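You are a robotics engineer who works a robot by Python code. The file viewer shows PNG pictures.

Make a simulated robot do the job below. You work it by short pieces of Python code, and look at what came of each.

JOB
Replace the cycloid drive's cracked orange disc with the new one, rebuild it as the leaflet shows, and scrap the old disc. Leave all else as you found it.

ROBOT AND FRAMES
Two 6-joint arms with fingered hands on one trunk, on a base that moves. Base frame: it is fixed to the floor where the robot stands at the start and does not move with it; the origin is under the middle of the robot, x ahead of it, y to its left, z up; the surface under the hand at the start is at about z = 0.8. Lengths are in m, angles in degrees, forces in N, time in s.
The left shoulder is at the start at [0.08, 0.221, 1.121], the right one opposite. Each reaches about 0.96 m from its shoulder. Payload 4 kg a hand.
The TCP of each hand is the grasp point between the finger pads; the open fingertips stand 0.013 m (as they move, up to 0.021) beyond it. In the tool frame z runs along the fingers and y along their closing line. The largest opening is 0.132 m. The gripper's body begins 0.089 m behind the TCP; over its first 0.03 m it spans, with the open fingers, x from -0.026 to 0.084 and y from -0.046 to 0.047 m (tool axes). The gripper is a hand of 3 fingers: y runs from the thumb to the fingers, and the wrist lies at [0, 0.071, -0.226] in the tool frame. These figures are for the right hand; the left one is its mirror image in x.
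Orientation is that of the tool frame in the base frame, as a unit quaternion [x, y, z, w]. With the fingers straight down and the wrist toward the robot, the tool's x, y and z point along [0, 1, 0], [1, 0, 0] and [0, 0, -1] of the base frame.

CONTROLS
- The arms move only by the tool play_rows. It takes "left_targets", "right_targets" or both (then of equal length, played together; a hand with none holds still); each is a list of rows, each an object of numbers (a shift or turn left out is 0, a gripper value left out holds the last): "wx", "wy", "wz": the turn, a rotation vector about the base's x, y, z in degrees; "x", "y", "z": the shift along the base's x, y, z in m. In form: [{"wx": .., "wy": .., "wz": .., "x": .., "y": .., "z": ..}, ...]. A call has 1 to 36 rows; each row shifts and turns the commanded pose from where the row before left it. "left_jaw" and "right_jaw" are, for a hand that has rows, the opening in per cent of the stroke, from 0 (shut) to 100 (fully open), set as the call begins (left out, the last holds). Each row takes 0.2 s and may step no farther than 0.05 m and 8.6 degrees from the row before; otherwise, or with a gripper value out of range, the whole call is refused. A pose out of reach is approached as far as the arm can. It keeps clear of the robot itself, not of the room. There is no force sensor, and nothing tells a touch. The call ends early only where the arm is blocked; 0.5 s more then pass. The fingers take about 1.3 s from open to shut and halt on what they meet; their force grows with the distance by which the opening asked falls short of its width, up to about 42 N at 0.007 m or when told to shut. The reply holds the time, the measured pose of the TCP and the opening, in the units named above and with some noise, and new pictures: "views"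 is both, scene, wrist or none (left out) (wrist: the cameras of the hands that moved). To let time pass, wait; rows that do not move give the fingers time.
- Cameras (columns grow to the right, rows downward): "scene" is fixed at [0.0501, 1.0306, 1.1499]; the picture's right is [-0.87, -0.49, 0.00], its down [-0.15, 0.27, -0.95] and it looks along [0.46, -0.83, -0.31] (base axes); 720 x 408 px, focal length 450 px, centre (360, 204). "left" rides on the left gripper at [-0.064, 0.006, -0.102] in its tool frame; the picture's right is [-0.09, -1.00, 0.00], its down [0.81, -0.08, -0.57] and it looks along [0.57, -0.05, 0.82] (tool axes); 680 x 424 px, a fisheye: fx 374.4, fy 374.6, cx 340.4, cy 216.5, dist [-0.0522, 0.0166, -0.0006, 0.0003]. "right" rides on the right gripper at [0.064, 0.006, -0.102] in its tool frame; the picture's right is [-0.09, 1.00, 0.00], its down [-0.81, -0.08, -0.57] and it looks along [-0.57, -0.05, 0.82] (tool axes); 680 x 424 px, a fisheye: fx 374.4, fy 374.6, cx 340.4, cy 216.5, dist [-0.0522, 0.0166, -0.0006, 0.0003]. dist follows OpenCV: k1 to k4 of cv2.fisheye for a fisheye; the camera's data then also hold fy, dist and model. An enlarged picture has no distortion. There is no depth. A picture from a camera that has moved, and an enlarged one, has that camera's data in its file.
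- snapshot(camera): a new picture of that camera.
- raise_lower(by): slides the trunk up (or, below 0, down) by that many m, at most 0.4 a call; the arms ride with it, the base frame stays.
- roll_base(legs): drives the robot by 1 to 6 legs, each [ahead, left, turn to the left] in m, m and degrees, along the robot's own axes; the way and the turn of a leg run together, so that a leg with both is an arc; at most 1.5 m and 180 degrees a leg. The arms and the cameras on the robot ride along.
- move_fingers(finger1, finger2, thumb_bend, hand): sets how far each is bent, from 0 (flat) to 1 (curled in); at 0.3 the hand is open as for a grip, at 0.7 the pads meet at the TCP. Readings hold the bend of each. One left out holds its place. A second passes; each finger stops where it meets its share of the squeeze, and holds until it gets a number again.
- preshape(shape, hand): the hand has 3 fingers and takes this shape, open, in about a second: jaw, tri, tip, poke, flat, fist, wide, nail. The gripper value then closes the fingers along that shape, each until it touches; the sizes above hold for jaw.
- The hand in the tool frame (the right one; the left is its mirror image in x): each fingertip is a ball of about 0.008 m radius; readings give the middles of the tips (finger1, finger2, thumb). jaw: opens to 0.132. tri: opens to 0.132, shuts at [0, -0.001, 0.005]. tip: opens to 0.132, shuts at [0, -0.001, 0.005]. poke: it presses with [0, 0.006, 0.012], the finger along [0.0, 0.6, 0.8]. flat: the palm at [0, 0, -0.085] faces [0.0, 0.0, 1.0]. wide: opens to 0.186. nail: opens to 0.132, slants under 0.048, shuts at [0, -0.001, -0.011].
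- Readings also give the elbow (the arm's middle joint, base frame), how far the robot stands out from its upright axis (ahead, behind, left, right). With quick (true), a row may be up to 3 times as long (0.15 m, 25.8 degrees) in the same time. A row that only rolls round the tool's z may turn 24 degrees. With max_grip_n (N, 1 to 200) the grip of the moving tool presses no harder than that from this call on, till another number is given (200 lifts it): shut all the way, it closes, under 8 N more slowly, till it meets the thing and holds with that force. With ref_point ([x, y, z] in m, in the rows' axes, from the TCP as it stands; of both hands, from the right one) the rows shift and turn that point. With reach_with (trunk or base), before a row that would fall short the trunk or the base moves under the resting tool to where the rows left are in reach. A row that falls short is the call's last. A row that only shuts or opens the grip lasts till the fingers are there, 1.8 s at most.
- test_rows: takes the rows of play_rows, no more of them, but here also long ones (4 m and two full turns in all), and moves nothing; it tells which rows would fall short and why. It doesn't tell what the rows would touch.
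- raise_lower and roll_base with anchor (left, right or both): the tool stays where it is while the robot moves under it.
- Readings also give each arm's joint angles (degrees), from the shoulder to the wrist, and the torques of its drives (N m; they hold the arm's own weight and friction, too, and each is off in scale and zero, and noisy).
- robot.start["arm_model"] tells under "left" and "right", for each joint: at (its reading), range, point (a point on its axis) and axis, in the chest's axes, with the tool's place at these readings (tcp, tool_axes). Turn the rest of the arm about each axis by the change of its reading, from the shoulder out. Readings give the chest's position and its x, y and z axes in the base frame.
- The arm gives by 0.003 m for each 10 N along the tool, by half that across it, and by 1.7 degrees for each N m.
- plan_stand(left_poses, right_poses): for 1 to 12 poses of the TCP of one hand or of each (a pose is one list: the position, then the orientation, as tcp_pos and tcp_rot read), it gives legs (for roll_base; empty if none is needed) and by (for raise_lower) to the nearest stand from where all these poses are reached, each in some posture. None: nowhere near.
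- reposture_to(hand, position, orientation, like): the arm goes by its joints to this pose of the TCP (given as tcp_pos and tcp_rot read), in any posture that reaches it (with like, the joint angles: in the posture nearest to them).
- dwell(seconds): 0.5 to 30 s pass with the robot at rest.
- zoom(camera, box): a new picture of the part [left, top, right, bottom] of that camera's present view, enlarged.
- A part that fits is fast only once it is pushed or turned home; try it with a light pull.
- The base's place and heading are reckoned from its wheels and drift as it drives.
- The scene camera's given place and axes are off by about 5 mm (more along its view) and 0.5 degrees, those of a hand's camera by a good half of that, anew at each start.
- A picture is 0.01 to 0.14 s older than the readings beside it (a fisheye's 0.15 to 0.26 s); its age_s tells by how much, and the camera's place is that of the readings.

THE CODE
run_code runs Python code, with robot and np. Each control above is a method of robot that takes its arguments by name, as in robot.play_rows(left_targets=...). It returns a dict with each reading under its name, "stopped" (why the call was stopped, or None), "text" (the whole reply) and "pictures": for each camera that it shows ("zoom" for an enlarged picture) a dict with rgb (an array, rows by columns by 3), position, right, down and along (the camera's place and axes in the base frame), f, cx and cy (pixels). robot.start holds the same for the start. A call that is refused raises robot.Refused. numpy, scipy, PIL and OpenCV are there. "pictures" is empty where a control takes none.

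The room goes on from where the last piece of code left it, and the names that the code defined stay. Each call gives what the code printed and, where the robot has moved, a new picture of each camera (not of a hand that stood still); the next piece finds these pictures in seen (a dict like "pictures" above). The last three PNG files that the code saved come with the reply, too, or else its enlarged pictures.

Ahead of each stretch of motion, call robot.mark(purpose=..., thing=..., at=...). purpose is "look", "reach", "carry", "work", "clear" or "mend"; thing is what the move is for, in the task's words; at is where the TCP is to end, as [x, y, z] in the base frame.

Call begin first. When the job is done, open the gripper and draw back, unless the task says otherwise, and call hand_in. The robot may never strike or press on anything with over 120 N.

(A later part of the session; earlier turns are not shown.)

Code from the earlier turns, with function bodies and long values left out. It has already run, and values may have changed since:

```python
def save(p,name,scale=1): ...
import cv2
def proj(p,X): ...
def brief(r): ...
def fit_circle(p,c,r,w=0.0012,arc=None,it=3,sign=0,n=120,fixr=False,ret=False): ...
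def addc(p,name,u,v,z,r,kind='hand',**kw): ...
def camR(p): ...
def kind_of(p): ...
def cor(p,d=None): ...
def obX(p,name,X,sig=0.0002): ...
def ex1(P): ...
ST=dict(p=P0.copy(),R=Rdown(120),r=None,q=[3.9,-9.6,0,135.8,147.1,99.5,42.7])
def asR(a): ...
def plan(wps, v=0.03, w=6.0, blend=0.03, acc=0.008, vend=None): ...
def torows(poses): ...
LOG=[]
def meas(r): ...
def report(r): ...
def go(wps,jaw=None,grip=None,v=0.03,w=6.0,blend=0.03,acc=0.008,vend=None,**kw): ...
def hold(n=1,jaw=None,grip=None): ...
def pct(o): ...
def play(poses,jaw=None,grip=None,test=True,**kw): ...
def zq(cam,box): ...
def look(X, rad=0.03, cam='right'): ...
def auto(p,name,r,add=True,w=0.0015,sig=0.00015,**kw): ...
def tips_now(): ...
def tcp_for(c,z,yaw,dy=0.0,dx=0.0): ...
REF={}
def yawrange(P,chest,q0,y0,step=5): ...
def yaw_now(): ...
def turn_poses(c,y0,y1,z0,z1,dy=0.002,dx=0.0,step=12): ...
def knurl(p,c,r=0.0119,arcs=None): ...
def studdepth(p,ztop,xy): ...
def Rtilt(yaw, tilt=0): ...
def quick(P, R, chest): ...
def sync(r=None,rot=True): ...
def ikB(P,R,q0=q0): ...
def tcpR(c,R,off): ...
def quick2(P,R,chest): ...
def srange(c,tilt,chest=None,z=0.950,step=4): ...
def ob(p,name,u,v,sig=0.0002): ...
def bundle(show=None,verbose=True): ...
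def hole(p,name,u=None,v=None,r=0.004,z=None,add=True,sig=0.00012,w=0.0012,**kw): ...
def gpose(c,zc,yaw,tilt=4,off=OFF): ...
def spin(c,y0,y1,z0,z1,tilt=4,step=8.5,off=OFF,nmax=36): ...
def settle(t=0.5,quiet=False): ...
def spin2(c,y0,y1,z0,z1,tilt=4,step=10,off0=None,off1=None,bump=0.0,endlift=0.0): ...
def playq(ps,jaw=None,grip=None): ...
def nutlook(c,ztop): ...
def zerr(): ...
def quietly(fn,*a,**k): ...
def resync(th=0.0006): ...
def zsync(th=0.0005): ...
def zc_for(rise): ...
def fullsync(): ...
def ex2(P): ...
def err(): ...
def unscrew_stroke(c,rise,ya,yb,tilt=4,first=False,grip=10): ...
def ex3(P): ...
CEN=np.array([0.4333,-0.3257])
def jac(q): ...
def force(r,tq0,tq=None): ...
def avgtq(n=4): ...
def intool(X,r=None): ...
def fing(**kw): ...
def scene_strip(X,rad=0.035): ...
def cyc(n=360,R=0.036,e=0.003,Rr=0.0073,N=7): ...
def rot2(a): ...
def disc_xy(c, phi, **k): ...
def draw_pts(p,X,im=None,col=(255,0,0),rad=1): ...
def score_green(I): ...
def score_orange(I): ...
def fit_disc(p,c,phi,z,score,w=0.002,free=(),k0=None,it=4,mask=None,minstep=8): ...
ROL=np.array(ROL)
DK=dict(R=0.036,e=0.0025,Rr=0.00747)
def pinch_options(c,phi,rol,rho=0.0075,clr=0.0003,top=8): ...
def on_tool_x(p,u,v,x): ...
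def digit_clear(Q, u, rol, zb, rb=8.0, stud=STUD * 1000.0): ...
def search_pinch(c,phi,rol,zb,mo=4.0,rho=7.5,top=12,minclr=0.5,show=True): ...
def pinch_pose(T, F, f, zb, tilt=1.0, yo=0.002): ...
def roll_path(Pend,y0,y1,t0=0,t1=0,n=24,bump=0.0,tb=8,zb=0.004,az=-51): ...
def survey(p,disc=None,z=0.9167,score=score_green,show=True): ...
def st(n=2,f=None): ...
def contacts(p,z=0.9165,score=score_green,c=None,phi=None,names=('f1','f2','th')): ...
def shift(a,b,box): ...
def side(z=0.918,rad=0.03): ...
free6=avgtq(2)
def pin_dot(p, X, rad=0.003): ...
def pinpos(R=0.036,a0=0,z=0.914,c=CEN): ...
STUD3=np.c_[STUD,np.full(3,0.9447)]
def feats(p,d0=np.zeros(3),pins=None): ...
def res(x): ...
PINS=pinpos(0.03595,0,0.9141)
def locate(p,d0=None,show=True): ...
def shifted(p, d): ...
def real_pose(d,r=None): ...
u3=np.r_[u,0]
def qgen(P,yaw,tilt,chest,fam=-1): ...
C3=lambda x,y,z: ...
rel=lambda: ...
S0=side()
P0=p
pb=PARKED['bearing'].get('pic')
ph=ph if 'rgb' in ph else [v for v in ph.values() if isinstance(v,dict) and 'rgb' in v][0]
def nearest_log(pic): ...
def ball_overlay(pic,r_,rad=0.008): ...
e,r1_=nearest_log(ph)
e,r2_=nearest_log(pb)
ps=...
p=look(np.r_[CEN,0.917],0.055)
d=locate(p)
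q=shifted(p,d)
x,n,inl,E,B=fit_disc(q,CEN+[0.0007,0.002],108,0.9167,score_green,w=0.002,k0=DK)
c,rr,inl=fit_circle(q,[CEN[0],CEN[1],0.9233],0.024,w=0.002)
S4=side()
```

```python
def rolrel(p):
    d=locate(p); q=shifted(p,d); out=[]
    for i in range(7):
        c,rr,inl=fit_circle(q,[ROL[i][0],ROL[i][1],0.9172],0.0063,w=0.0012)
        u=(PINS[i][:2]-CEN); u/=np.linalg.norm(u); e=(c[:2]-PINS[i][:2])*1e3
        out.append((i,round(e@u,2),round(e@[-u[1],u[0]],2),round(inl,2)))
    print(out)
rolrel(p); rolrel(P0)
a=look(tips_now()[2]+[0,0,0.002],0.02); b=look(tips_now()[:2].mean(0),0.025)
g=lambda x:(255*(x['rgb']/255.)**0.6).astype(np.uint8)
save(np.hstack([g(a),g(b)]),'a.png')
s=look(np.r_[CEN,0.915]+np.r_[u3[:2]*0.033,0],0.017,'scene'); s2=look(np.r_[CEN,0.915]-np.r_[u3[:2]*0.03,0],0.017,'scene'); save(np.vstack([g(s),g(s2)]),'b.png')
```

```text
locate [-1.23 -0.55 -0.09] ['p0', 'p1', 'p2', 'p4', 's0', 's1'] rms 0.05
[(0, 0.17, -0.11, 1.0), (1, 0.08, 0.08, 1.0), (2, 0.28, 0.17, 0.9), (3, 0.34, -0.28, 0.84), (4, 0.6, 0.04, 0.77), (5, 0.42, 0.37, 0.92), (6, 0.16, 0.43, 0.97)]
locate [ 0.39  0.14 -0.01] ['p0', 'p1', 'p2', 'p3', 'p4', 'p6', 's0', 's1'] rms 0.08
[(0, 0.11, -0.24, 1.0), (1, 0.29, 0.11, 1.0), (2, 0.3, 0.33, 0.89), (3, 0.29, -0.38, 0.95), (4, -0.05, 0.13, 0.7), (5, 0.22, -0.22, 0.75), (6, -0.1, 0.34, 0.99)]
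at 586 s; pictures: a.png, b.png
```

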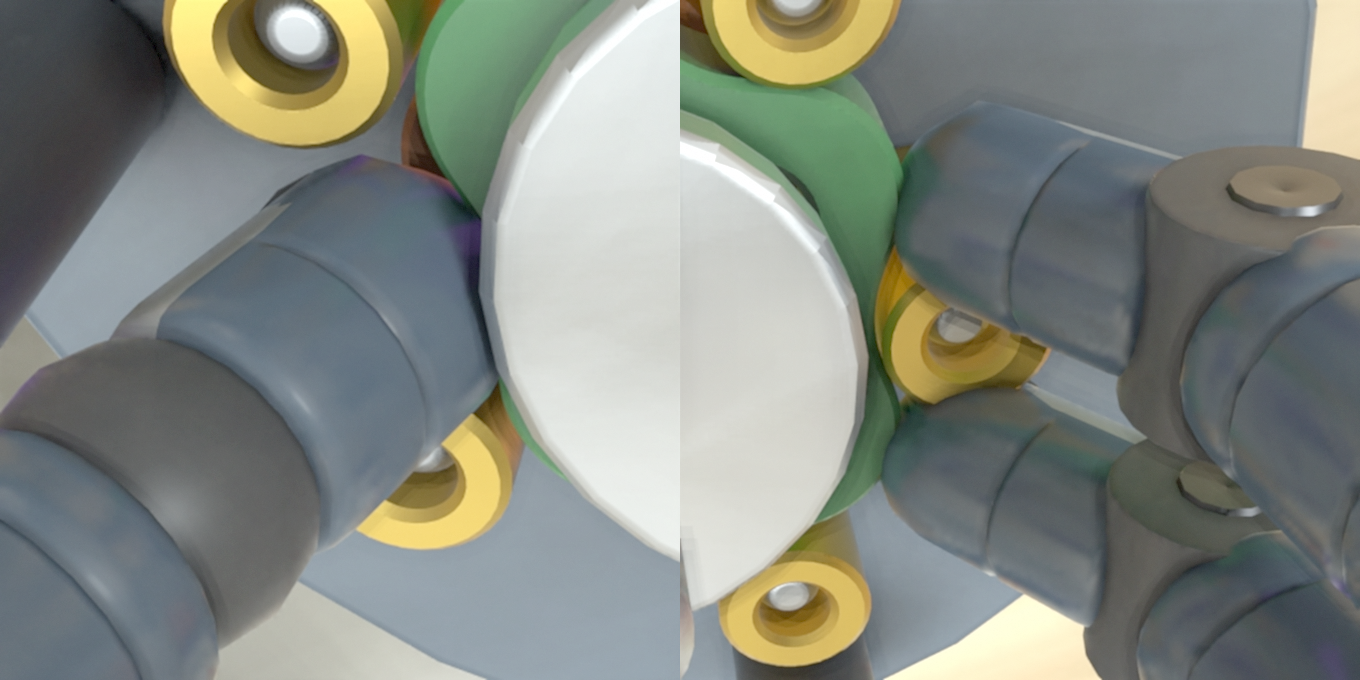

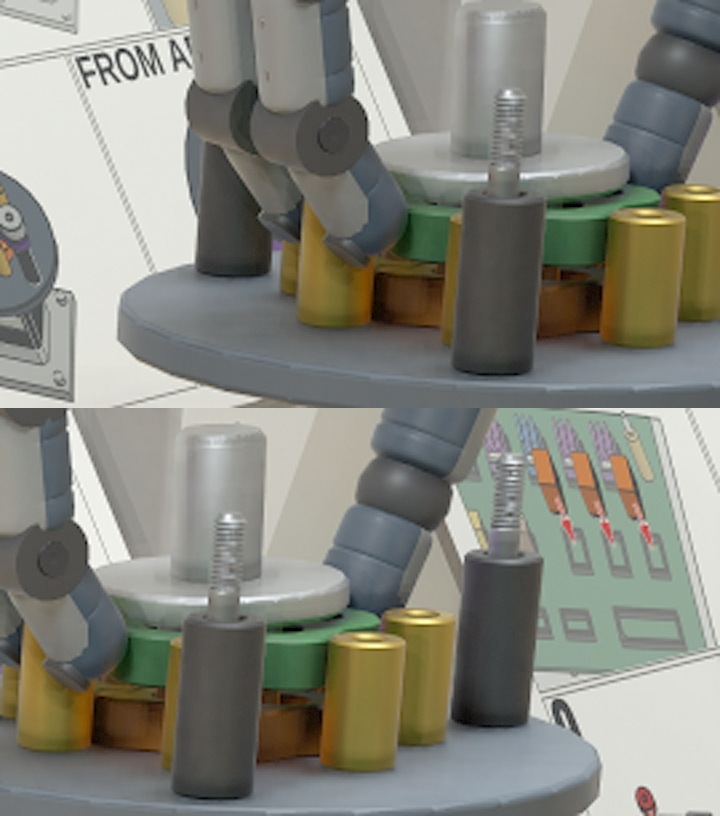

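```python
def logat(t): return min(LOG,key=lambda e:abs(e[2]['clock']-t))
for base,ts in ((362.3,(363.5,364.1,365.9,366.4,367.2)),(368.9,(370.5,371.0,372.5,373.0,382.0,382.5,383.5)),(385.9,(387.1,387.6,389.0,389.5,390.8)),(402.4,(403.8,404.4,405.6,406.2,407.4,407.9,410.7)),(432.1,(433.7,434.2,435.8,436.3,443.6,444.1)),(453.3,(454.3,454.8,455.4,457.8,458.3,458.9,462.0,464.4)),(534.7,(537.9,539.7,541.1,542.5,546.6,547.9,549.3,550.4,551.7,553.0,554.3,555.6,557.6,560.4))):
    b=np.array(logat(base)[2]['right_joint torques']); print('base',base)
    for t in ts:
        P,R,r_=logat(t); print('  ',r_['clock'],'cmd z %.1f'%(P[2]*1e3),'err',((meas(r_)[0]-P)*1e3).round(1),'F',force(r_,b)[0],r_['right_opening'])
```

```text
base 362.3
   363.5 cmd z 948.5 err [ 0.3  0.6 -0.1] F [-0.1 -0.4  1.9] 0.0126
   364.1 cmd z 948.5 err [ 0.8 -0.  -0.2] F [ 0.1 -0.3  1.4] 0.012
   365.9 cmd z 960.5 err [ 2.2  0.7 -1.4] F [ 0.2 -0.1 -0.5] 0.009
   366.4 cmd z 960.5 err [ 2.1  0.7 -1.2] F [-0.3  0.8  0.8] 0.0091
   367.2 cmd z 960.5 err [ 2.2  0.7 -1.2] F [-0.2  0.3 -0.1] 0.0278
base 368.9
   370.5 cmd z 947.5 err [1.  0.8 0.5] F [-1.9 -2.   3.2] 0.0095
   371.0 cmd z 947.5 err [ 0.7  0.8 -0.2] F [-0.8 -2.1  1.2] 0.0078
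   372.5 cmd z 952.0 err [ 0.5  0.3 -1.2] F [ 0.3 -1.6  1.5] 0.0062
   373.0 cmd z 952.0 err [ 0.6  0.5 -1.5] F [ 1.  -1.   0.9] 0.0063
   382.0 cmd z 956.0 err [-0.4  0.6  0.9] F [0.4 0.1 2.5] 0.0038
   382.5 cmd z 956.0 err [-0.4  0.5  0.7] F [0.1 0.2 2.6] 0.0038
   383.5 cmd z 956.0 err [ 0.   0.  -1.5] F [-0.2  0.6  0.3] 0.0441
base 385.9
   387.1 cmd z 937.0 err [-0.4 -1.5 -0.1] F [-0.1 -0.4  4.3] 0.0265
   387.6 cmd z 937.0 err [ 1.2 -0.5  4.9] F [-0.2 -0.8 12.4] 0.0233
   389.0 cmd z 944.0 err [-0.2 -0.   1.1] F [ 0.1 -0.7  3. ] 0.0217
   389.5 cmd z 944.0 err [ 0.1 -0.2  1.3] F [ 0.9 -2.   2.4] 0.0189
   390.8 cmd z 944.0 err [ 0.4 -0.6 -1. ] F [-0.2  0.2 -0.4] 0.0468
base 402.4
   403.8 cmd z 920.6 err [0.1 0.3 0.7] F [ 0.2 -0.3  2. ] 0.0258
   404.4 cmd z 920.6 err [0.2 0.5 0.5] F [ 0.5 -0.1  2.9] 0.0251
   405.6 cmd z 926.6 err [-0.3  0.4 -1.8] F [ 0.1  0.5 -1. ] 0.0237
   406.2 cmd z 926.6 err [-0.1  0.2 -1.8] F [-0.2  0.2 -0.9] 0.0233
   407.4 cmd z 931.6 err [ 1.2 -0.  -1.2] F [ 0.4 -0.4 -2.5] 0.0233
   407.9 cmd z 931.6 err [ 1.2 -0.1 -1. ] F [-0.1 -0.1 -1.9] 0.0233
   410.7 cmd z 943.6 err [ 0.5 -0.1 -1.4] F [ 0.2 -0.9 -1.7] 0.0236
base 432.1
   433.7 cmd z 939.2 err [-0.2 -0.4 -1.2] F [0.  0.8 0.4] 0.0073
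   434.2 cmd z 939.2 err [-0.2 -0.4 -1.2] F [0.4 0.6 0.7] 0.0067
   435.8 cmd z 946.2 err [-0.3  0.8  0.8] F [ 0.  -1.   1.6] 0.0061
   436.3 cmd z 946.2 err [-0.2  0.6  1.1] F [ 0.3 -1.1  2.3] 0.0061
   443.6 cmd z 946.2 err [-0.2  1.   0.5] F [0.2 0.4 0.5] 0.0332
   444.1 cmd z 946.2 err [0.  0.6 0.7] F [0.  0.8 1.2] 0.0332
base 453.3
   454.3 cmd z 939.7 err [-0.1  0.4 -0.4] F [-0.4 -0.3  0.5] 0.0108
   454.8 cmd z 939.7 err [ 0.1  0.6 -0.3] F [ 0.2 -0.   1.1] 0.009
   455.4 cmd z 939.7 err [ 0.3  0.4 -0.1] F [0.6 0.3 2.4] 0.0104
   457.8 cmd z 943.7 err [ 0.2  0.9 -0.9] F [-0.3  0.8  1.5] 0.009
   458.3 cmd z 943.7 err [ 0.1  0.7 -0.4] F [-0.4  0.3  1.8] 0.0094
   458.9 cmd z 943.7 err [ 0.2  0.8 -0.6] F [ 0.1 -0.4  1.2] 0.0097
   462.0 cmd z 939.7 err [-0.9  0.3  0. ] F [-0.   0.1  1.5] 0.0093
   464.4 cmd z 939.7 err [-0.8  0.2 -0.4] F [ 0.1 -0.4 -0.3] 0.0497
base 534.7
   537.9 cmd z 916.8 err [-0.5 -0.2 -1.7] F [-4.2 -3.   0.5] 0.0491
   539.7 cmd z 918.8 err [-0.5 -1.3 -2.2] F [-3.7 -1.5 -1.3] 0.0486
   541.1 cmd z 920.8 err [-0.5 -0.8 -3.3] F [-4.4 -2.3 -2.2] 0.0486
   542.5 cmd z 922.8 err [-1.3 -0.6 -1.4] F [-4.3 -1.8 -1.3] 0.0481
   546.6 cmd z 926.8 err [-0.3 -1.3 -2.4] F [-2.5 -1.4 -1.2] 0.0456
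   547.9 cmd z 930.3 err [ 0.  -1.2 -0.8] F [-1.8 -0.6 -1.1] 0.0455
   549.3 cmd z 930.3 err [-0.4 -1.6 -0.4] F [-3.6 -1.4  0.2] 0.0462
   550.4 cmd z 930.3 err [-0.2 -0.6 -0.7] F [-2.8 -0.2 -0.3] 0.0463
   551.7 cmd z 930.3 err [ 0.7 -0.4 -1.1] F [-2.  -1.  -1.2] 0.0463
   553.0 cmd z 934.3 err [-0.1  1.7 -1.1] F [-2.  -0.5 -1.1] 0.0464
   554.3 cmd z 931.1 err [0.4 0.2 0.6] F [-3.5 -0.4  1. ] 0.0463
   555.6 cmd z 931.1 err [ 1.2 -0.1 -0.7] F [-1.5 -0.3  0.9] 0.0463
   557.6 cmd z 933.6 err [ 0.3 -0.6 -1.4] F [-1.1 -0.1 -0.6] 0.0463
   560.4 cmd z 942.6 err [ 1.4 -1.1 -1.3] F [-2.5 -0.   0.1] 0.0318
at 586 s; pictures: none, as the robot has not moved
```

```python
robot.mark(purpose='mend',thing='output flange',at=C3(0.5,0,926).tolist())
ps=[(C3(1.9,2.4,920.5),ST['R'])]*3
ST0=dict(ST); ST['p']=C3(1.9,2.4,920.5)
ps+=plan([(C3(1.9,2.4,958),None),(C3(0.5,0.0,968),Rtilt(70,0))],v=0.012,w=6,acc=0.004,blend=0.006); ST['p']=ST0['p']
play(ps,jaw=pct(0.066),grip=8)
r=robot.preshape(shape='nail',hand='right'); ST['r']=r
hold(1,jaw=pct(0.049)); settle(quiet=True); print(rel(),ST['r']['right_opening'],ST['r']['right_bend'],ST['r']['right_fingertips'])
p=look(np.r_[CEN,0.917],0.06); d=locate(p); save(p,'a.png'); q=shifted(p,d)
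c,rr,inl=fit_circle(q,[CEN[0]+0.001,CEN[1]+0.001,0.9233],0.024,w=0.002); print('flange',((c[:2]-CEN)*1e3).round(1),rr,inl)
x,n,inl,E,B=fit_disc(q,CEN+[0.0007,0.002],110,0.9167,score_green,w=0.002,k0=DK); print('green',(x[:2]-CEN*1e3).round(1),x[2].round(1),n,inl)
s=look(meas(ST['r'])[0]+[0,0,0.012],0.03,'scene'); save(ball_overlay(s,ST['r']),'b.png',1.4); NAILSIDE=(s,ST['r'])
```

```text
t 589.1 stop None pos [ 0.4335 -0.325   0.9682] err mm [-0.3  0.7  0.2] rot err [-0.02 -0.11 -0.15] open 0.0658 bend [0.5, 0.5, 0.5] 
   q [44.7, 25.3, 0.0, 59.7, -38.2, -70.2, -106.2] tq [-0.1, 14.45, 1.5, 7.8, -0.36, 0.2, 0.03] chz 1.5854 
   tips [[0.0119, 0.0421, 0.0047], [-0.0126, 0.041, 0.005], [-0.0002, -0.0415, 0.0039]]
t 592.8 stop None pos [ 0.4336 -0.3249  0.9682] err mm [-0.2  0.8  0.2] rot err [-0.02 -0.11 -0.15] open 0.0472 bend [0.59, 0.59, 0.48] 
   q [44.7, 25.3, 0.0, 59.7, -38.2, -70.2, -106.1] tq [0.33, 14.72, 1.53, 7.79, -0.4, 0.34, 0.04] chz 1.5854 
   tips [[0.0119, 0.031, -0.01], [-0.0117, 0.0321, -0.0093], [0.0005, -0.0318, -0.0112]]
[  0.3   0.9 968.2] 0.0487 [0.58, 0.59, 0.48] [[0.0118, 0.0329, -0.01], [-0.0117, 0.0321, -0.0093], [-0.0009, -0.0328, -0.0122]]
locate [ 0.    0.27 -0.11] ['p0', 'p1', 'p2', 'p3', 'p4', 'p5', 'p6', 's0'] rms 0.12
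flange [1.6 0.9] 0.02422087019425781 0.7166666666666667
green [1.1 2.5] 110.7 287 0.8745644599303136
at 593 s; pictures: scene, right, a.png, b.png
```

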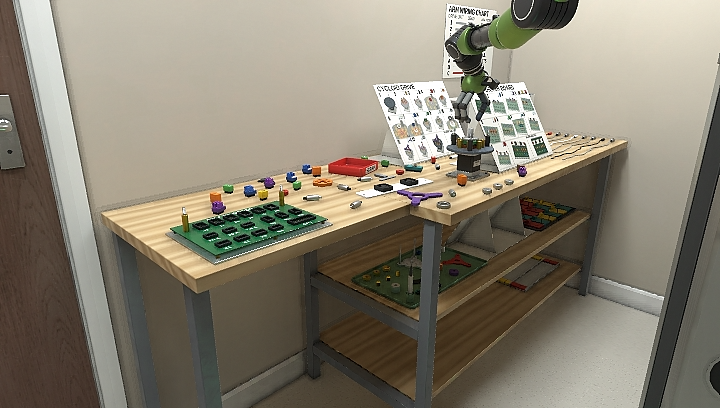

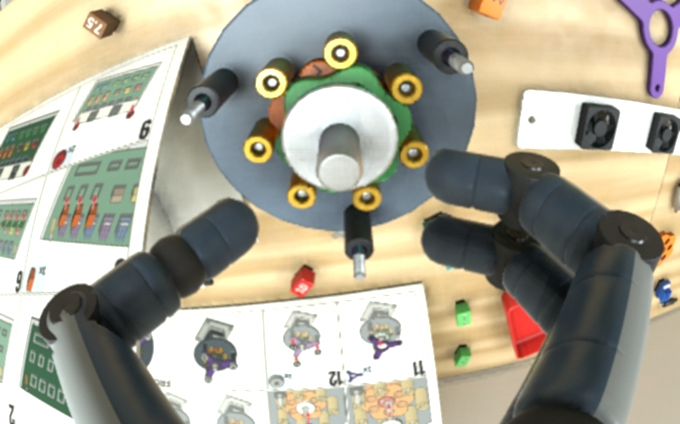

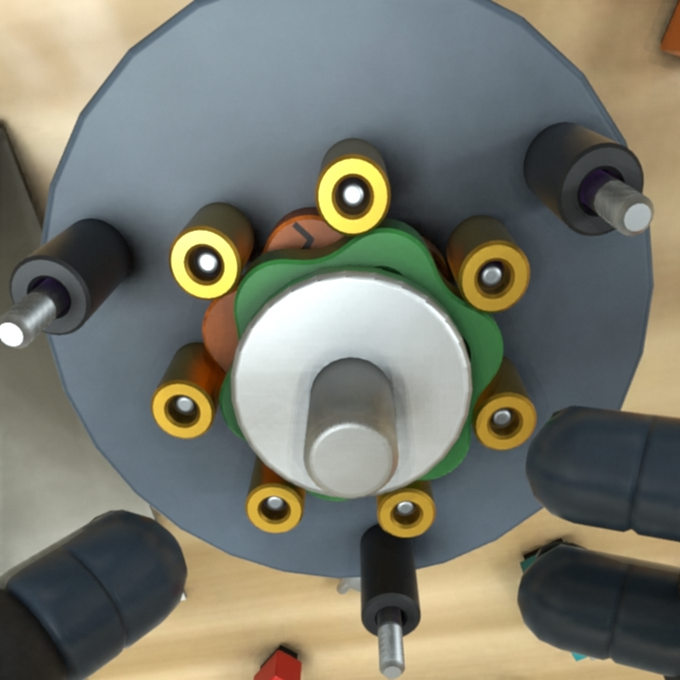

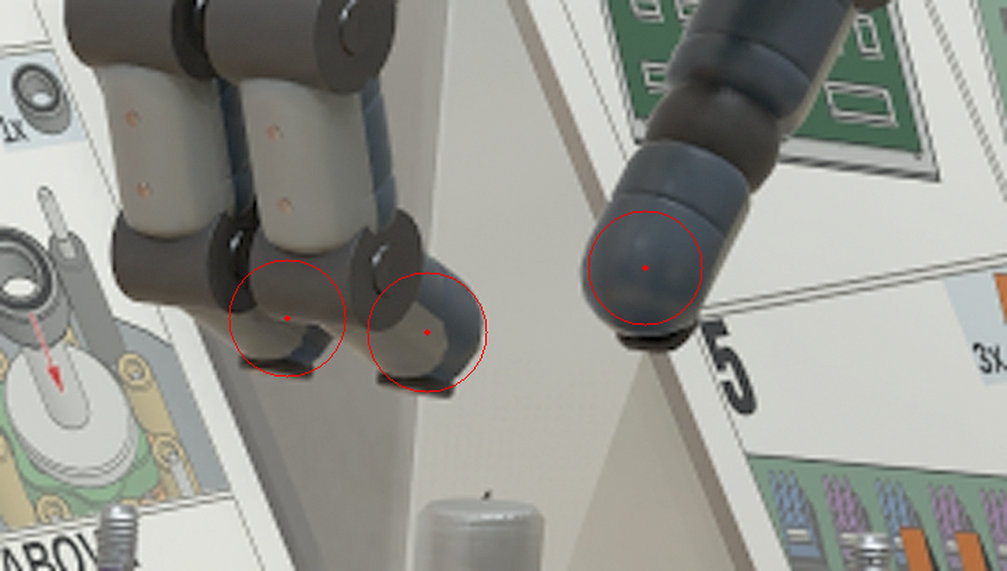

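```python
free7=avgtq(2)
robot.mark(purpose='reach',thing='output flange',at=C3(1.1,-0.3,916).tolist())
go([(C3(1.1,-0.5,921),None)],v=0.012,acc=0.004,vend=0.003); settle(quiet=True); print(rel(),force(ST['r'],free7)[0])
p=look(np.r_[CEN,0.92],0.05); d=locate(p); save(ball_overlay(p,ST['r']),'a.png'); q=shifted(p,d)
c,rr,inl=fit_circle(q,[CEN[0]+0.0016,CEN[1]+0.001,0.9233],0.024,w=0.002); print('flange',((c[:2]-CEN)*1e3).round(1),rr,inl,'in tool',intool(c+d))
print(ST['r']['right_fingertips'])
save(side(),'b.png',1.3)
```

```text
t 596.1 stop None pos [ 0.4354 -0.3251  0.9216] err mm [1.  1.1 0.6] rot err [-0.02 -0.11 -0.15] open 0.0487 bend [0.58, 0.59, 0.48] 
   q [44.6, 28.5, 0.0, 46.2, -41.1, -62.3, -98.9] tq [0.32, 15.53, 1.28, 7.16, -0.51, 0.32, 0.06] chz 1.5854 
   tips [[0.0118, 0.0329, -0.01], [-0.0117, 0.0321, -0.0093], [-0.0009, -0.0328, -0.0122]]
[  2.    0.7 921.6] [ 0.3 -0.5 -0. ]
locate [-0.27  0.41 -0.92] ['p0', 'p1', 'p3', 'p5', 's1'] rms 0.04
flange [0.2 1.3] 0.024322933553988783 0.95 in tool [ 2.3  0.2 -0.8]
[[0.0118, 0.0329, -0.01], [-0.0117, 0.0321, -0.0093], [-0.0009, -0.0328, -0.0122]]
at 597 s; pictures: scene, right, a.png, b.png
```

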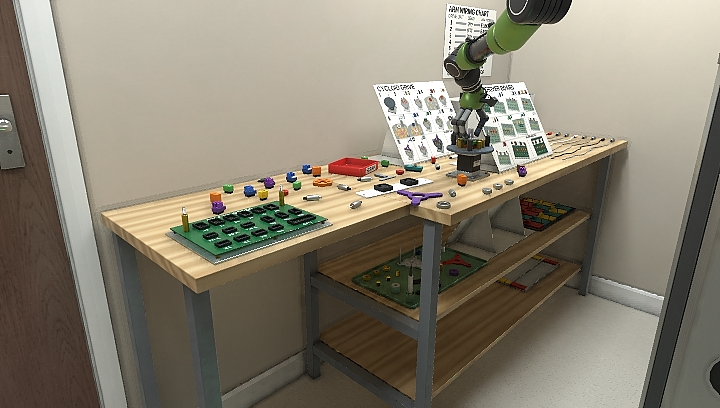

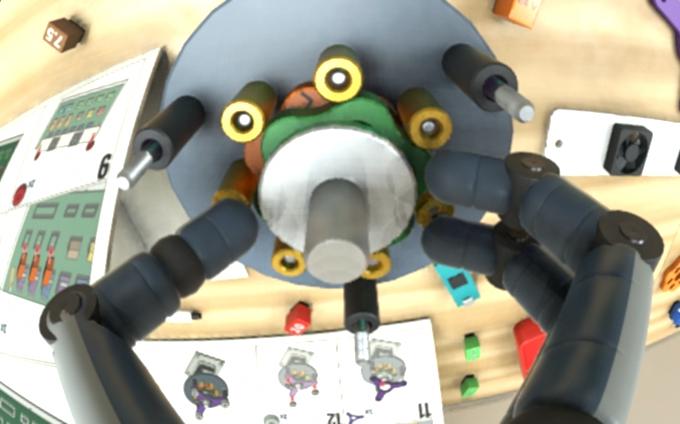

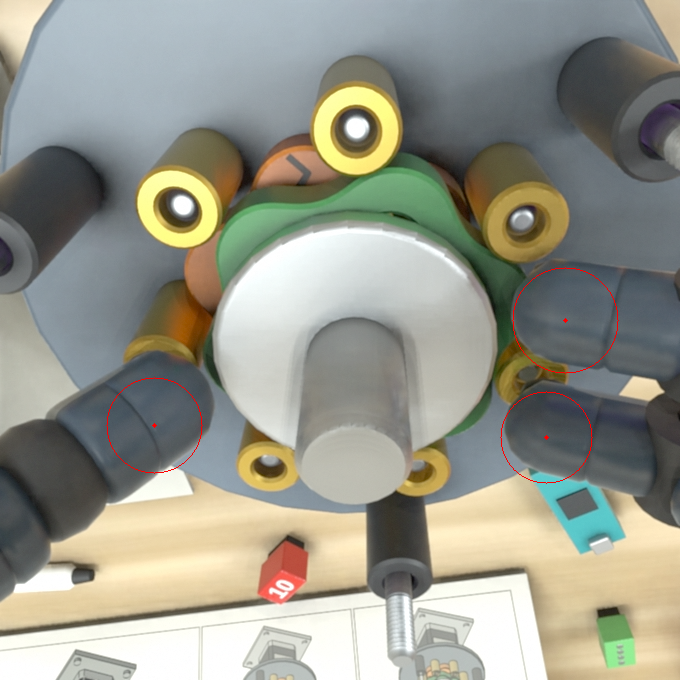

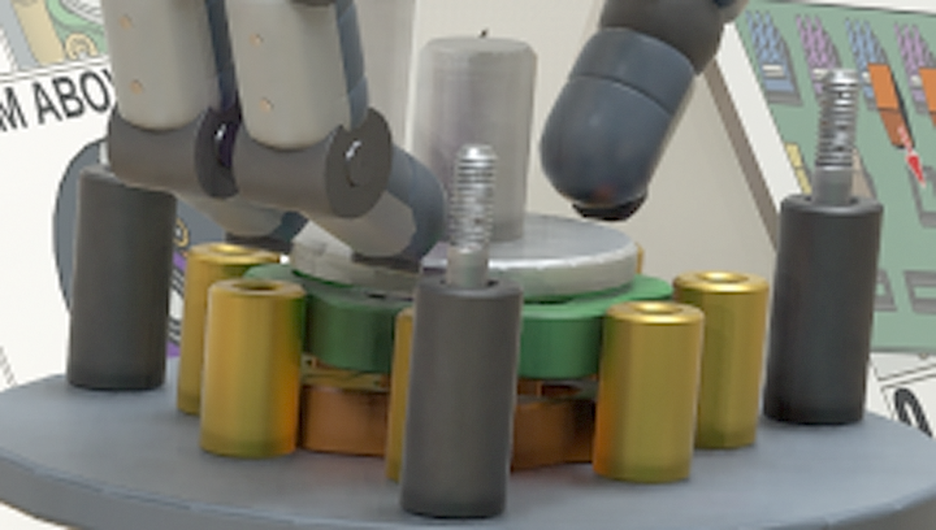

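```python
go([(C3(-0.5,-1.0,915.3),None)],v=0.003,acc=0.002); settle(quiet=True); print(rel(),force(ST['r'],free7)[0])
p=look(np.r_[CEN,0.92],0.05); d=locate(p); save(ball_overlay(p,ST['r']),'a.png'); q=shifted(p,d)
c,rr,inl=fit_circle(q,[CEN[0]+0.001,CEN[1]+0.001,0.9233],0.024,w=0.002); print('flange',((c[:2]-CEN)*1e3).round(1),rr,inl,'in tool',intool(c+d))
print(ST['r']['right_fingertips'])
save(side(),'b.png',1.3)
```

```text
t 597.8 stop None pos [ 0.4328 -0.3255  0.9153] err mm [0.  1.2 0. ] rot err [-0.13 -0.09 -0.15] open 0.0482 bend [0.58, 0.59, 0.48] 
   q [44.8, 28.7, 0.0, 45.0, -41.5, -61.4, -98.3] tq [0.4, 13.64, 1.38, 7.27, -0.4, 0.19, 0.05] chz 1.5854 
   tips [[0.0118, 0.0329, -0.01], [-0.0117, 0.0321, -0.0093], [-0.0009, -0.0328, -0.0122]]
[ -0.6   0.2 915.7] [ 0.5 -0.7  2.9]
locate [-1.65  0.15  1.44] ['p0', 'p1', 'p3', 'p5'] rms 0.11
flange [0.7 1.1] 0.023816175620874992 0.7416666666666667 in tool [ 0.6  0.8 -9.1]
[[0.0118, 0.0329, -0.01], [-0.0117, 0.0321, -0.0093], [-0.0002, -0.0333, -0.0112]]
at 598 s; pictures: scene, right, a.png, b.png
```

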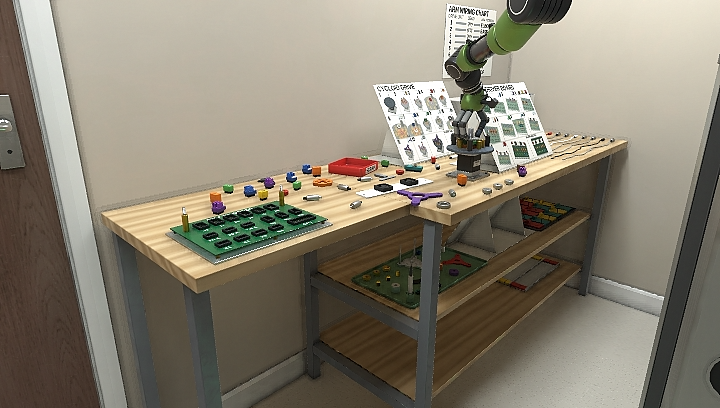

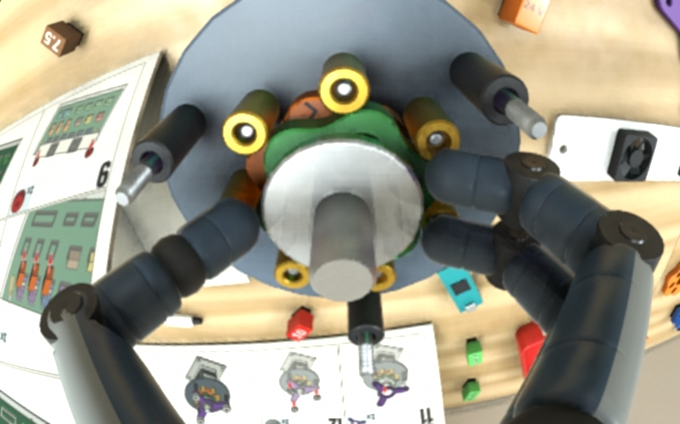

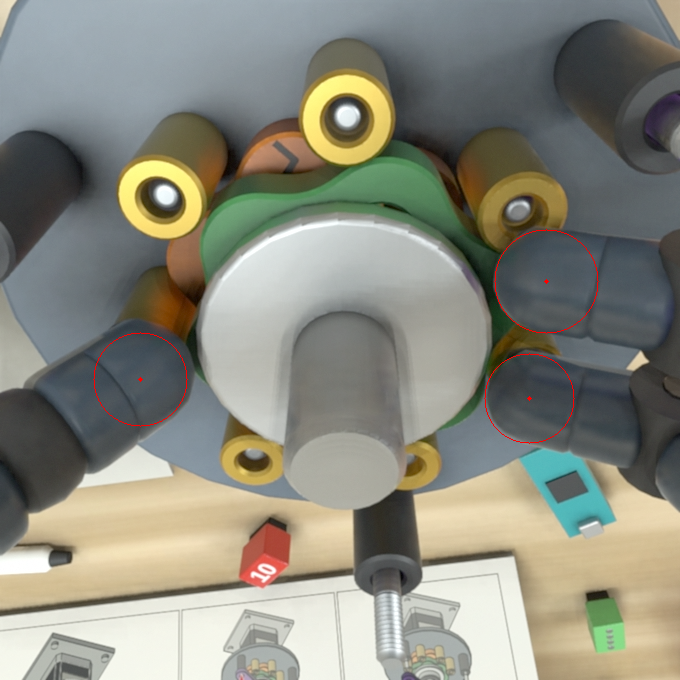

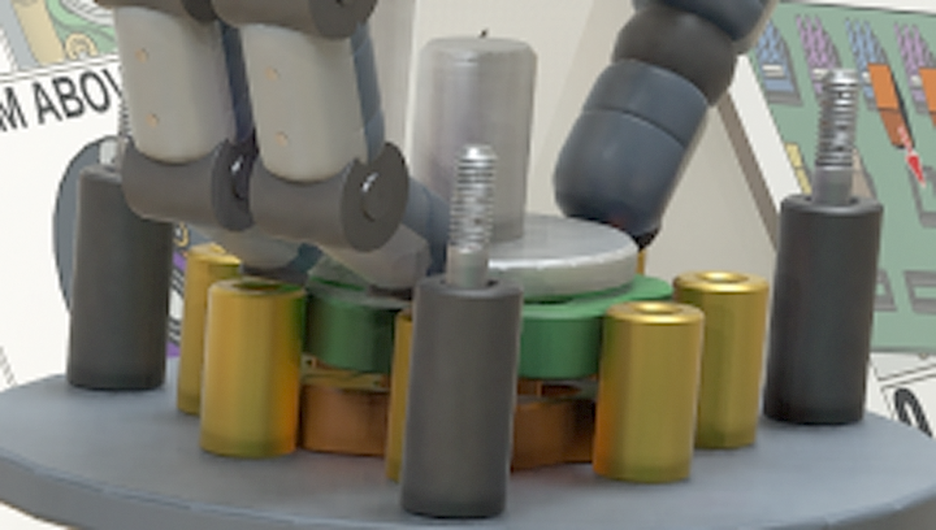

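```python
hold(1,jaw=0,grip=7); settle(quiet=True); print(rel(),force(ST['r'],free7)[0],ST['r']['right_opening'],ST['r']['right_fingertips'])
p=look(np.r_[CEN,0.92],0.05); save(ball_overlay(p,ST['r']),'a.png')
S5=side(); save(S5,'b.png',1.3)
```

```text
t 599.5 stop None pos [ 0.4329 -0.3253  0.9153] err mm [0.1 1.4 0. ] rot err [-0.13 -0.09 -0.15] open 0.0377 bend [0.64, 0.63, 0.48] 
   q [44.8, 28.7, 0.0, 44.9, -41.5, -61.4, -98.2] tq [0.09, 14.62, 1.35, 7.32, -0.52, 0.46, 0.11] chz 1.5854 
   tips [[0.0118, 0.0247, -0.0109], [-0.0118, 0.0258, -0.0108], [0.0, -0.0276, -0.0128]]
[ -0.4   0.5 915.5] [0.4 0.9 2.3] 0.0369 [[0.0122, 0.0239, -0.0105], [-0.0119, 0.0251, -0.0117], [0.0, -0.0276, -0.0128]]
at 600 s; pictures: scene, right, a.png, b.png
```

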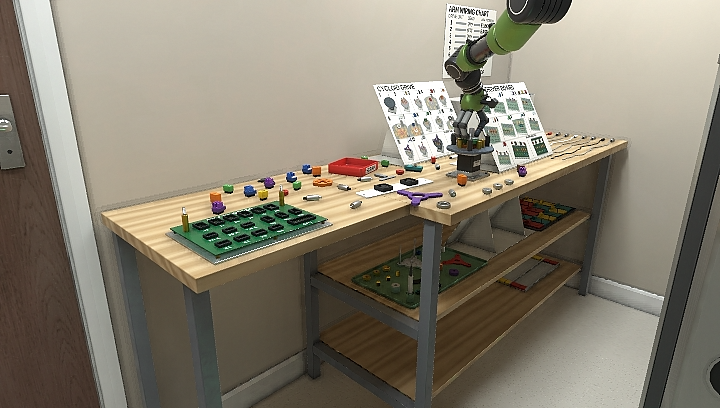

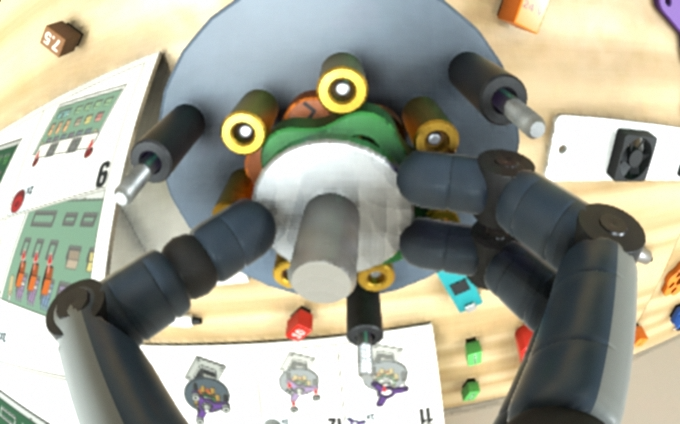

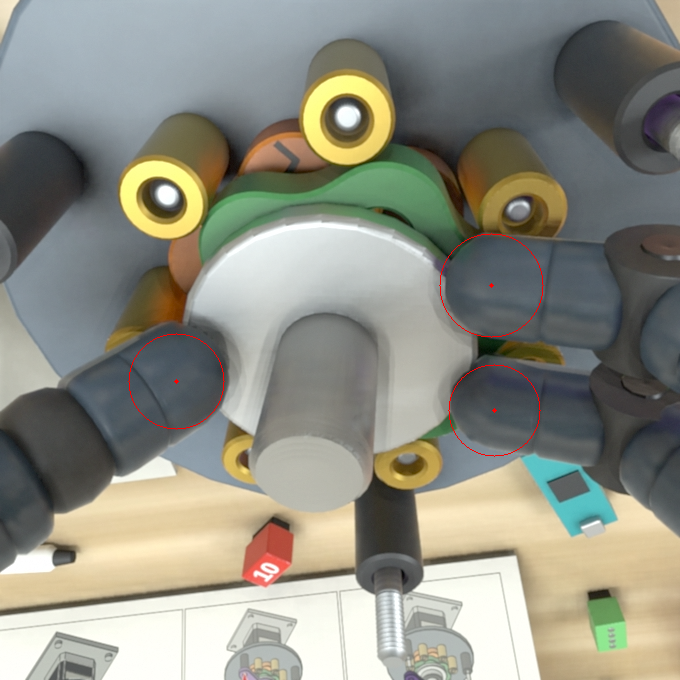

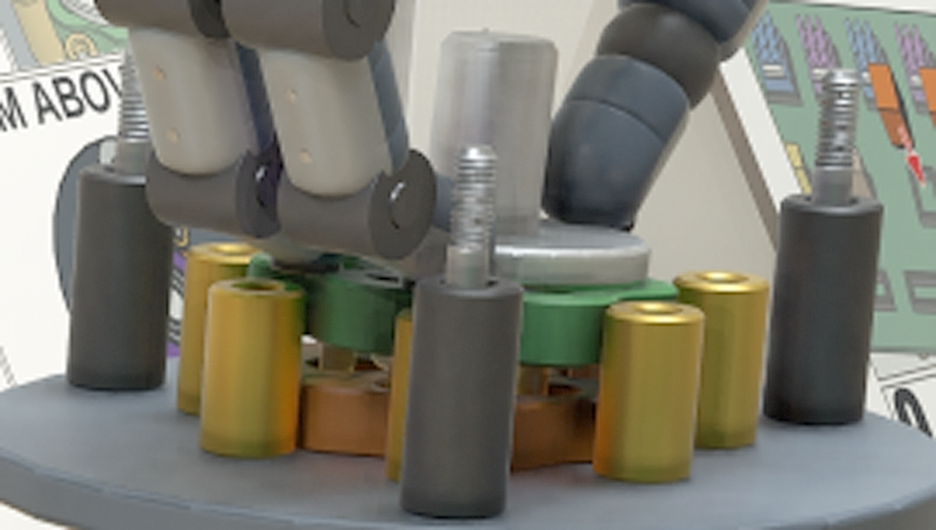

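```python
robot.mark(purpose='carry',thing='output flange',at=[0.467,-0.155,0.82])
go([(C3(0.3,0.3,923.5),None)],v=0.003,acc=0.002); settle(quiet=True); print(rel(),force(ST['r'],free7)[0],ST['r']['right_opening'],ST['r']['right_fingertips'])
p=look(np.r_[CEN,0.92],0.05); save(ball_overlay(p,ST['r']),'a.png')
S6=side(0.922); save(S6,'b.png',1.3)
```

```text
t 601.5 stop None pos [ 0.4336 -0.3238  0.9239] err mm [-0.   1.6  0.4] rot err [-0.13 -0.09 -0.15] open 0.0335 bend [0.66, 0.66, 0.48] 
   q [44.6, 27.8, 0.0, 47.9, -40.8, -63.1, -99.6] tq [0.77, 15.41, 1.47, 8.6, -0.87, 0.33, 0.07] chz 1.5862 
   tips [[0.0121, 0.0235, -0.0107], [-0.0116, 0.0233, -0.0111], [-0.0001, -0.0256, -0.0134]]
[  0.3   2.6 923.8] [1.1 3.2 0.4] 0.0295 [[0.0117, 0.0222, -0.0103], [-0.012, 0.0226, -0.0116], [-0.0004, -0.0232, -0.0134]]
at 602 s; pictures: scene, right, a.png, b.png
```

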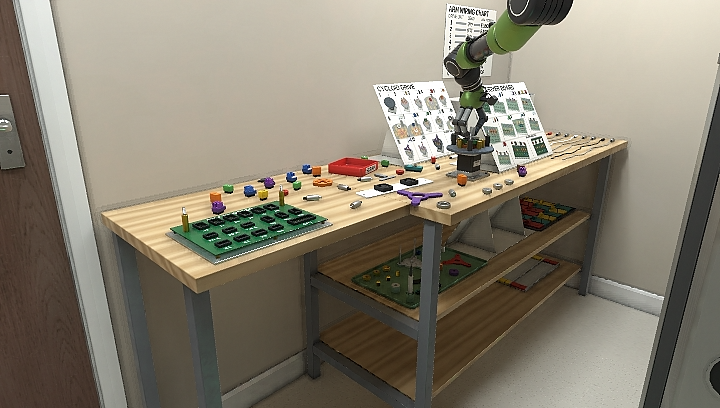

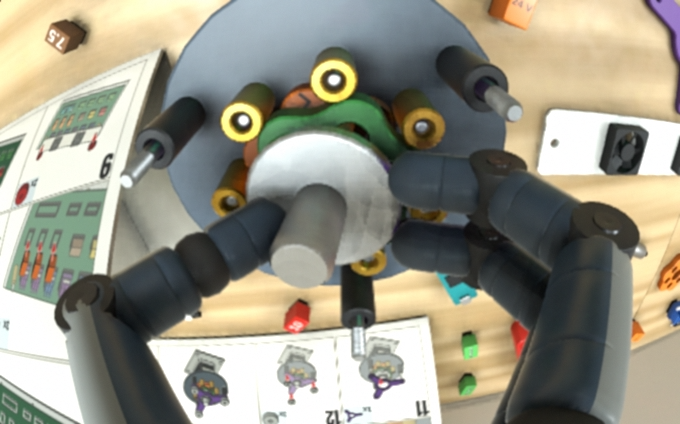

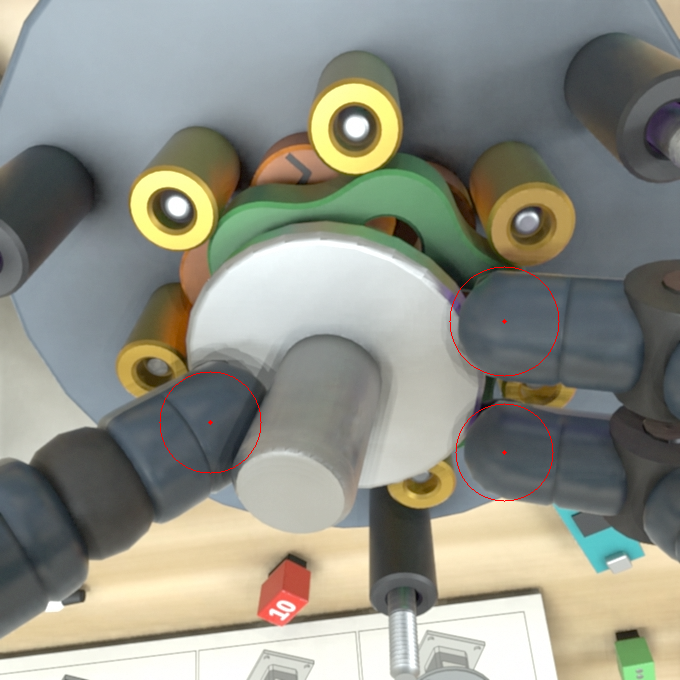

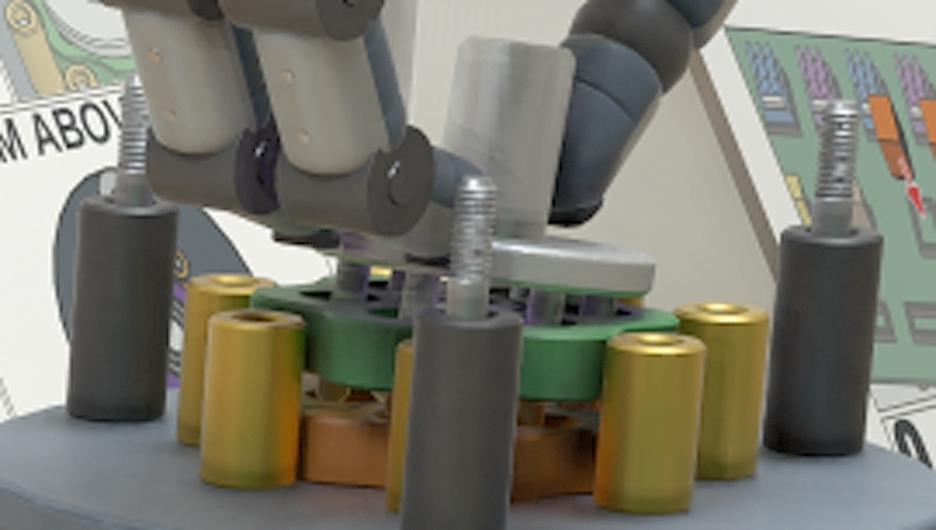

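```python
for i in range(2):
    settle(quiet=True); print(rel(),force(ST['r'],free7)[0],ST['r']['right_opening'],ST['r']['right_fingertips'])
p=look(np.r_[CEN,0.935],0.04); save(p,'a.png'); PF=p
s=look(np.r_[CEN,0.928],0.03,'scene'); SF=s; save((255*(s['rgb']/255.)**0.65).astype(np.uint8),'b.png',1.5)
print(proj(s,np.r_[CEN,0.928]),proj(s,STUD3[0]),proj(s,STUD3[1]),proj(s,STUD3[2]))
```

```text
[  0.3   2.7 923.6] [1.6 3.9 0.3] 0.0297 [[0.0117, 0.0222, -0.0103], [-0.012, 0.0226, -0.0116], [0.0004, -0.023, -0.0142]]
[  0.3   2.6 923.6] [ 1.4  3.5 -0.2] 0.0297 [[0.0117, 0.0222, -0.0103], [-0.012, 0.0226, -0.0116], [0.0004, -0.023, -0.0142]]
[[366.0645 208.7914]] [[364.929  168.5971]] [[109.0339  88.1489]] [[646.9765 110.5643]]
at 603 s; pictures: scene, a.png, b.png
```

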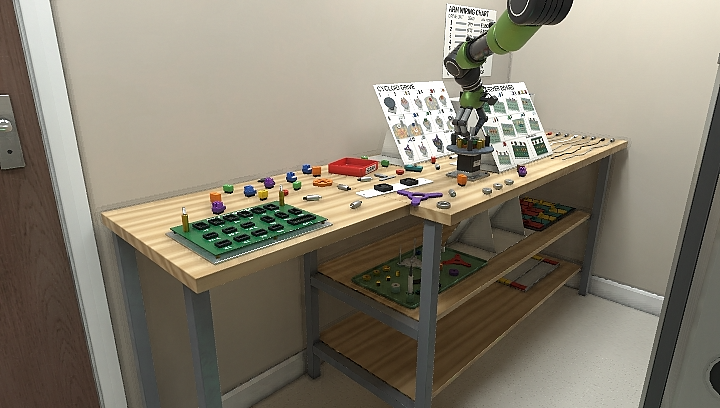

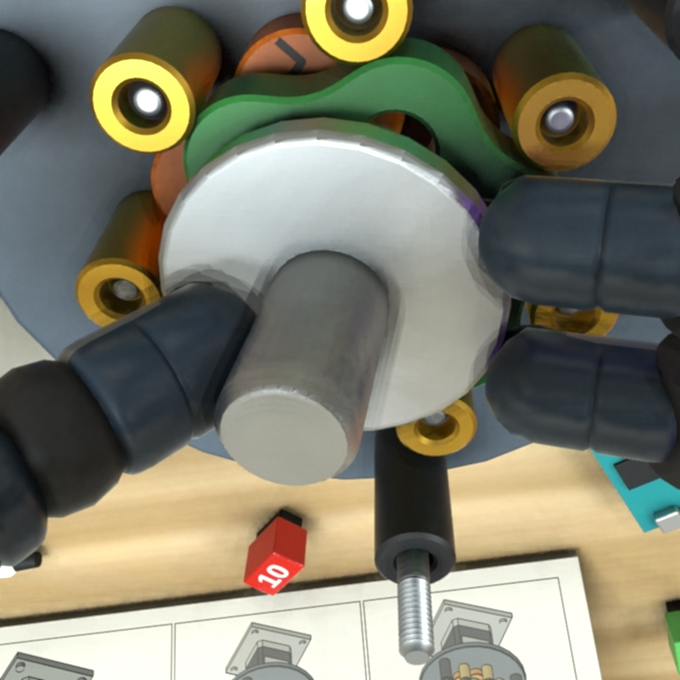

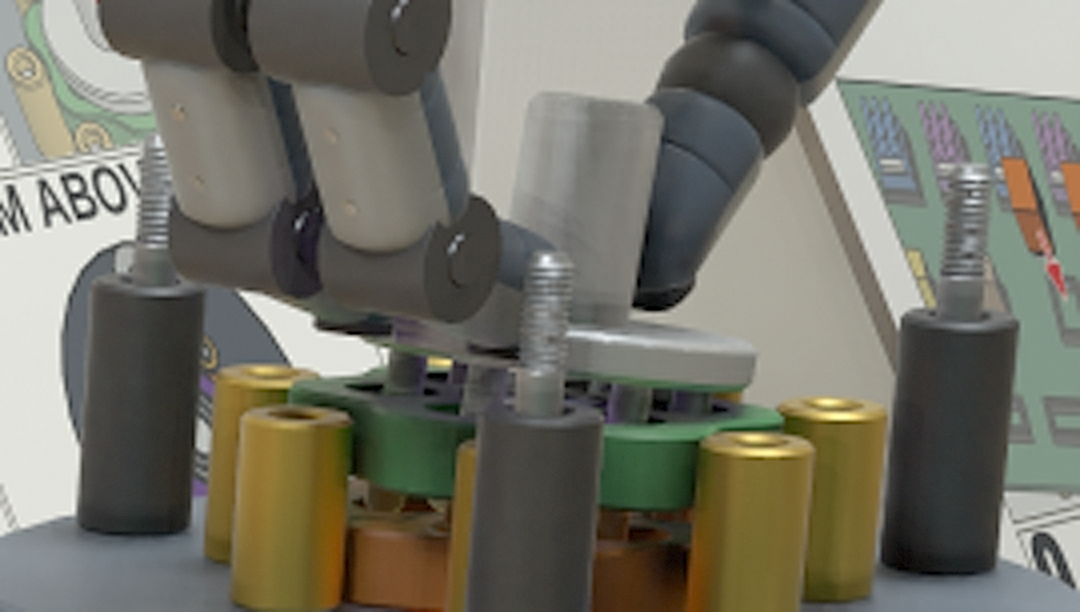

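```python
go([(C3(1.0,2.8,924.5),None),(C3(1.2,3.2,930),None)],v=0.003,acc=0.002,blend=0.001); settle(quiet=True); print(rel(),force(ST['r'],free7)[0],ST['r']['right_opening'],ST['r']['right_fingertips'])
p=look(np.r_[CEN,0.935],0.04); save(p,'a.png'); PF=p
s=look(np.r_[CEN,0.928],0.03,'scene'); SF=s; save((255*(s['rgb']/255.)**0.65).astype(np.uint8),'b.png',1.5)
```

```text
t 604.2 stop None pos [ 0.4338 -0.3226  0.9288] err mm [-0.7 -0.1 -1.2] rot err [-0.02 -0.11 -0.28] open 0.0289 bend [0.68, 0.67, 0.48] 
   q [44.4, 27.1, 0.0, 50.1, -40.3, -64.3, -100.5] tq [0.11, 15.5, 1.27, 7.79, -0.56, 0.28, -0.02] chz 1.5847 
   tips [[0.0113, 0.0214, -0.011], [-0.012, 0.0211, -0.0109], [0.0006, -0.0243, -0.0126]]
[  0.5   3.4 928.7] [ 0.3  0.4 -0.5] 0.0281 [[0.0113, 0.0214, -0.011], [-0.012, 0.0211, -0.0109], [0.0002, -0.024, -0.0121]]
at 605 s; pictures: scene, right, a.png, b.png
```

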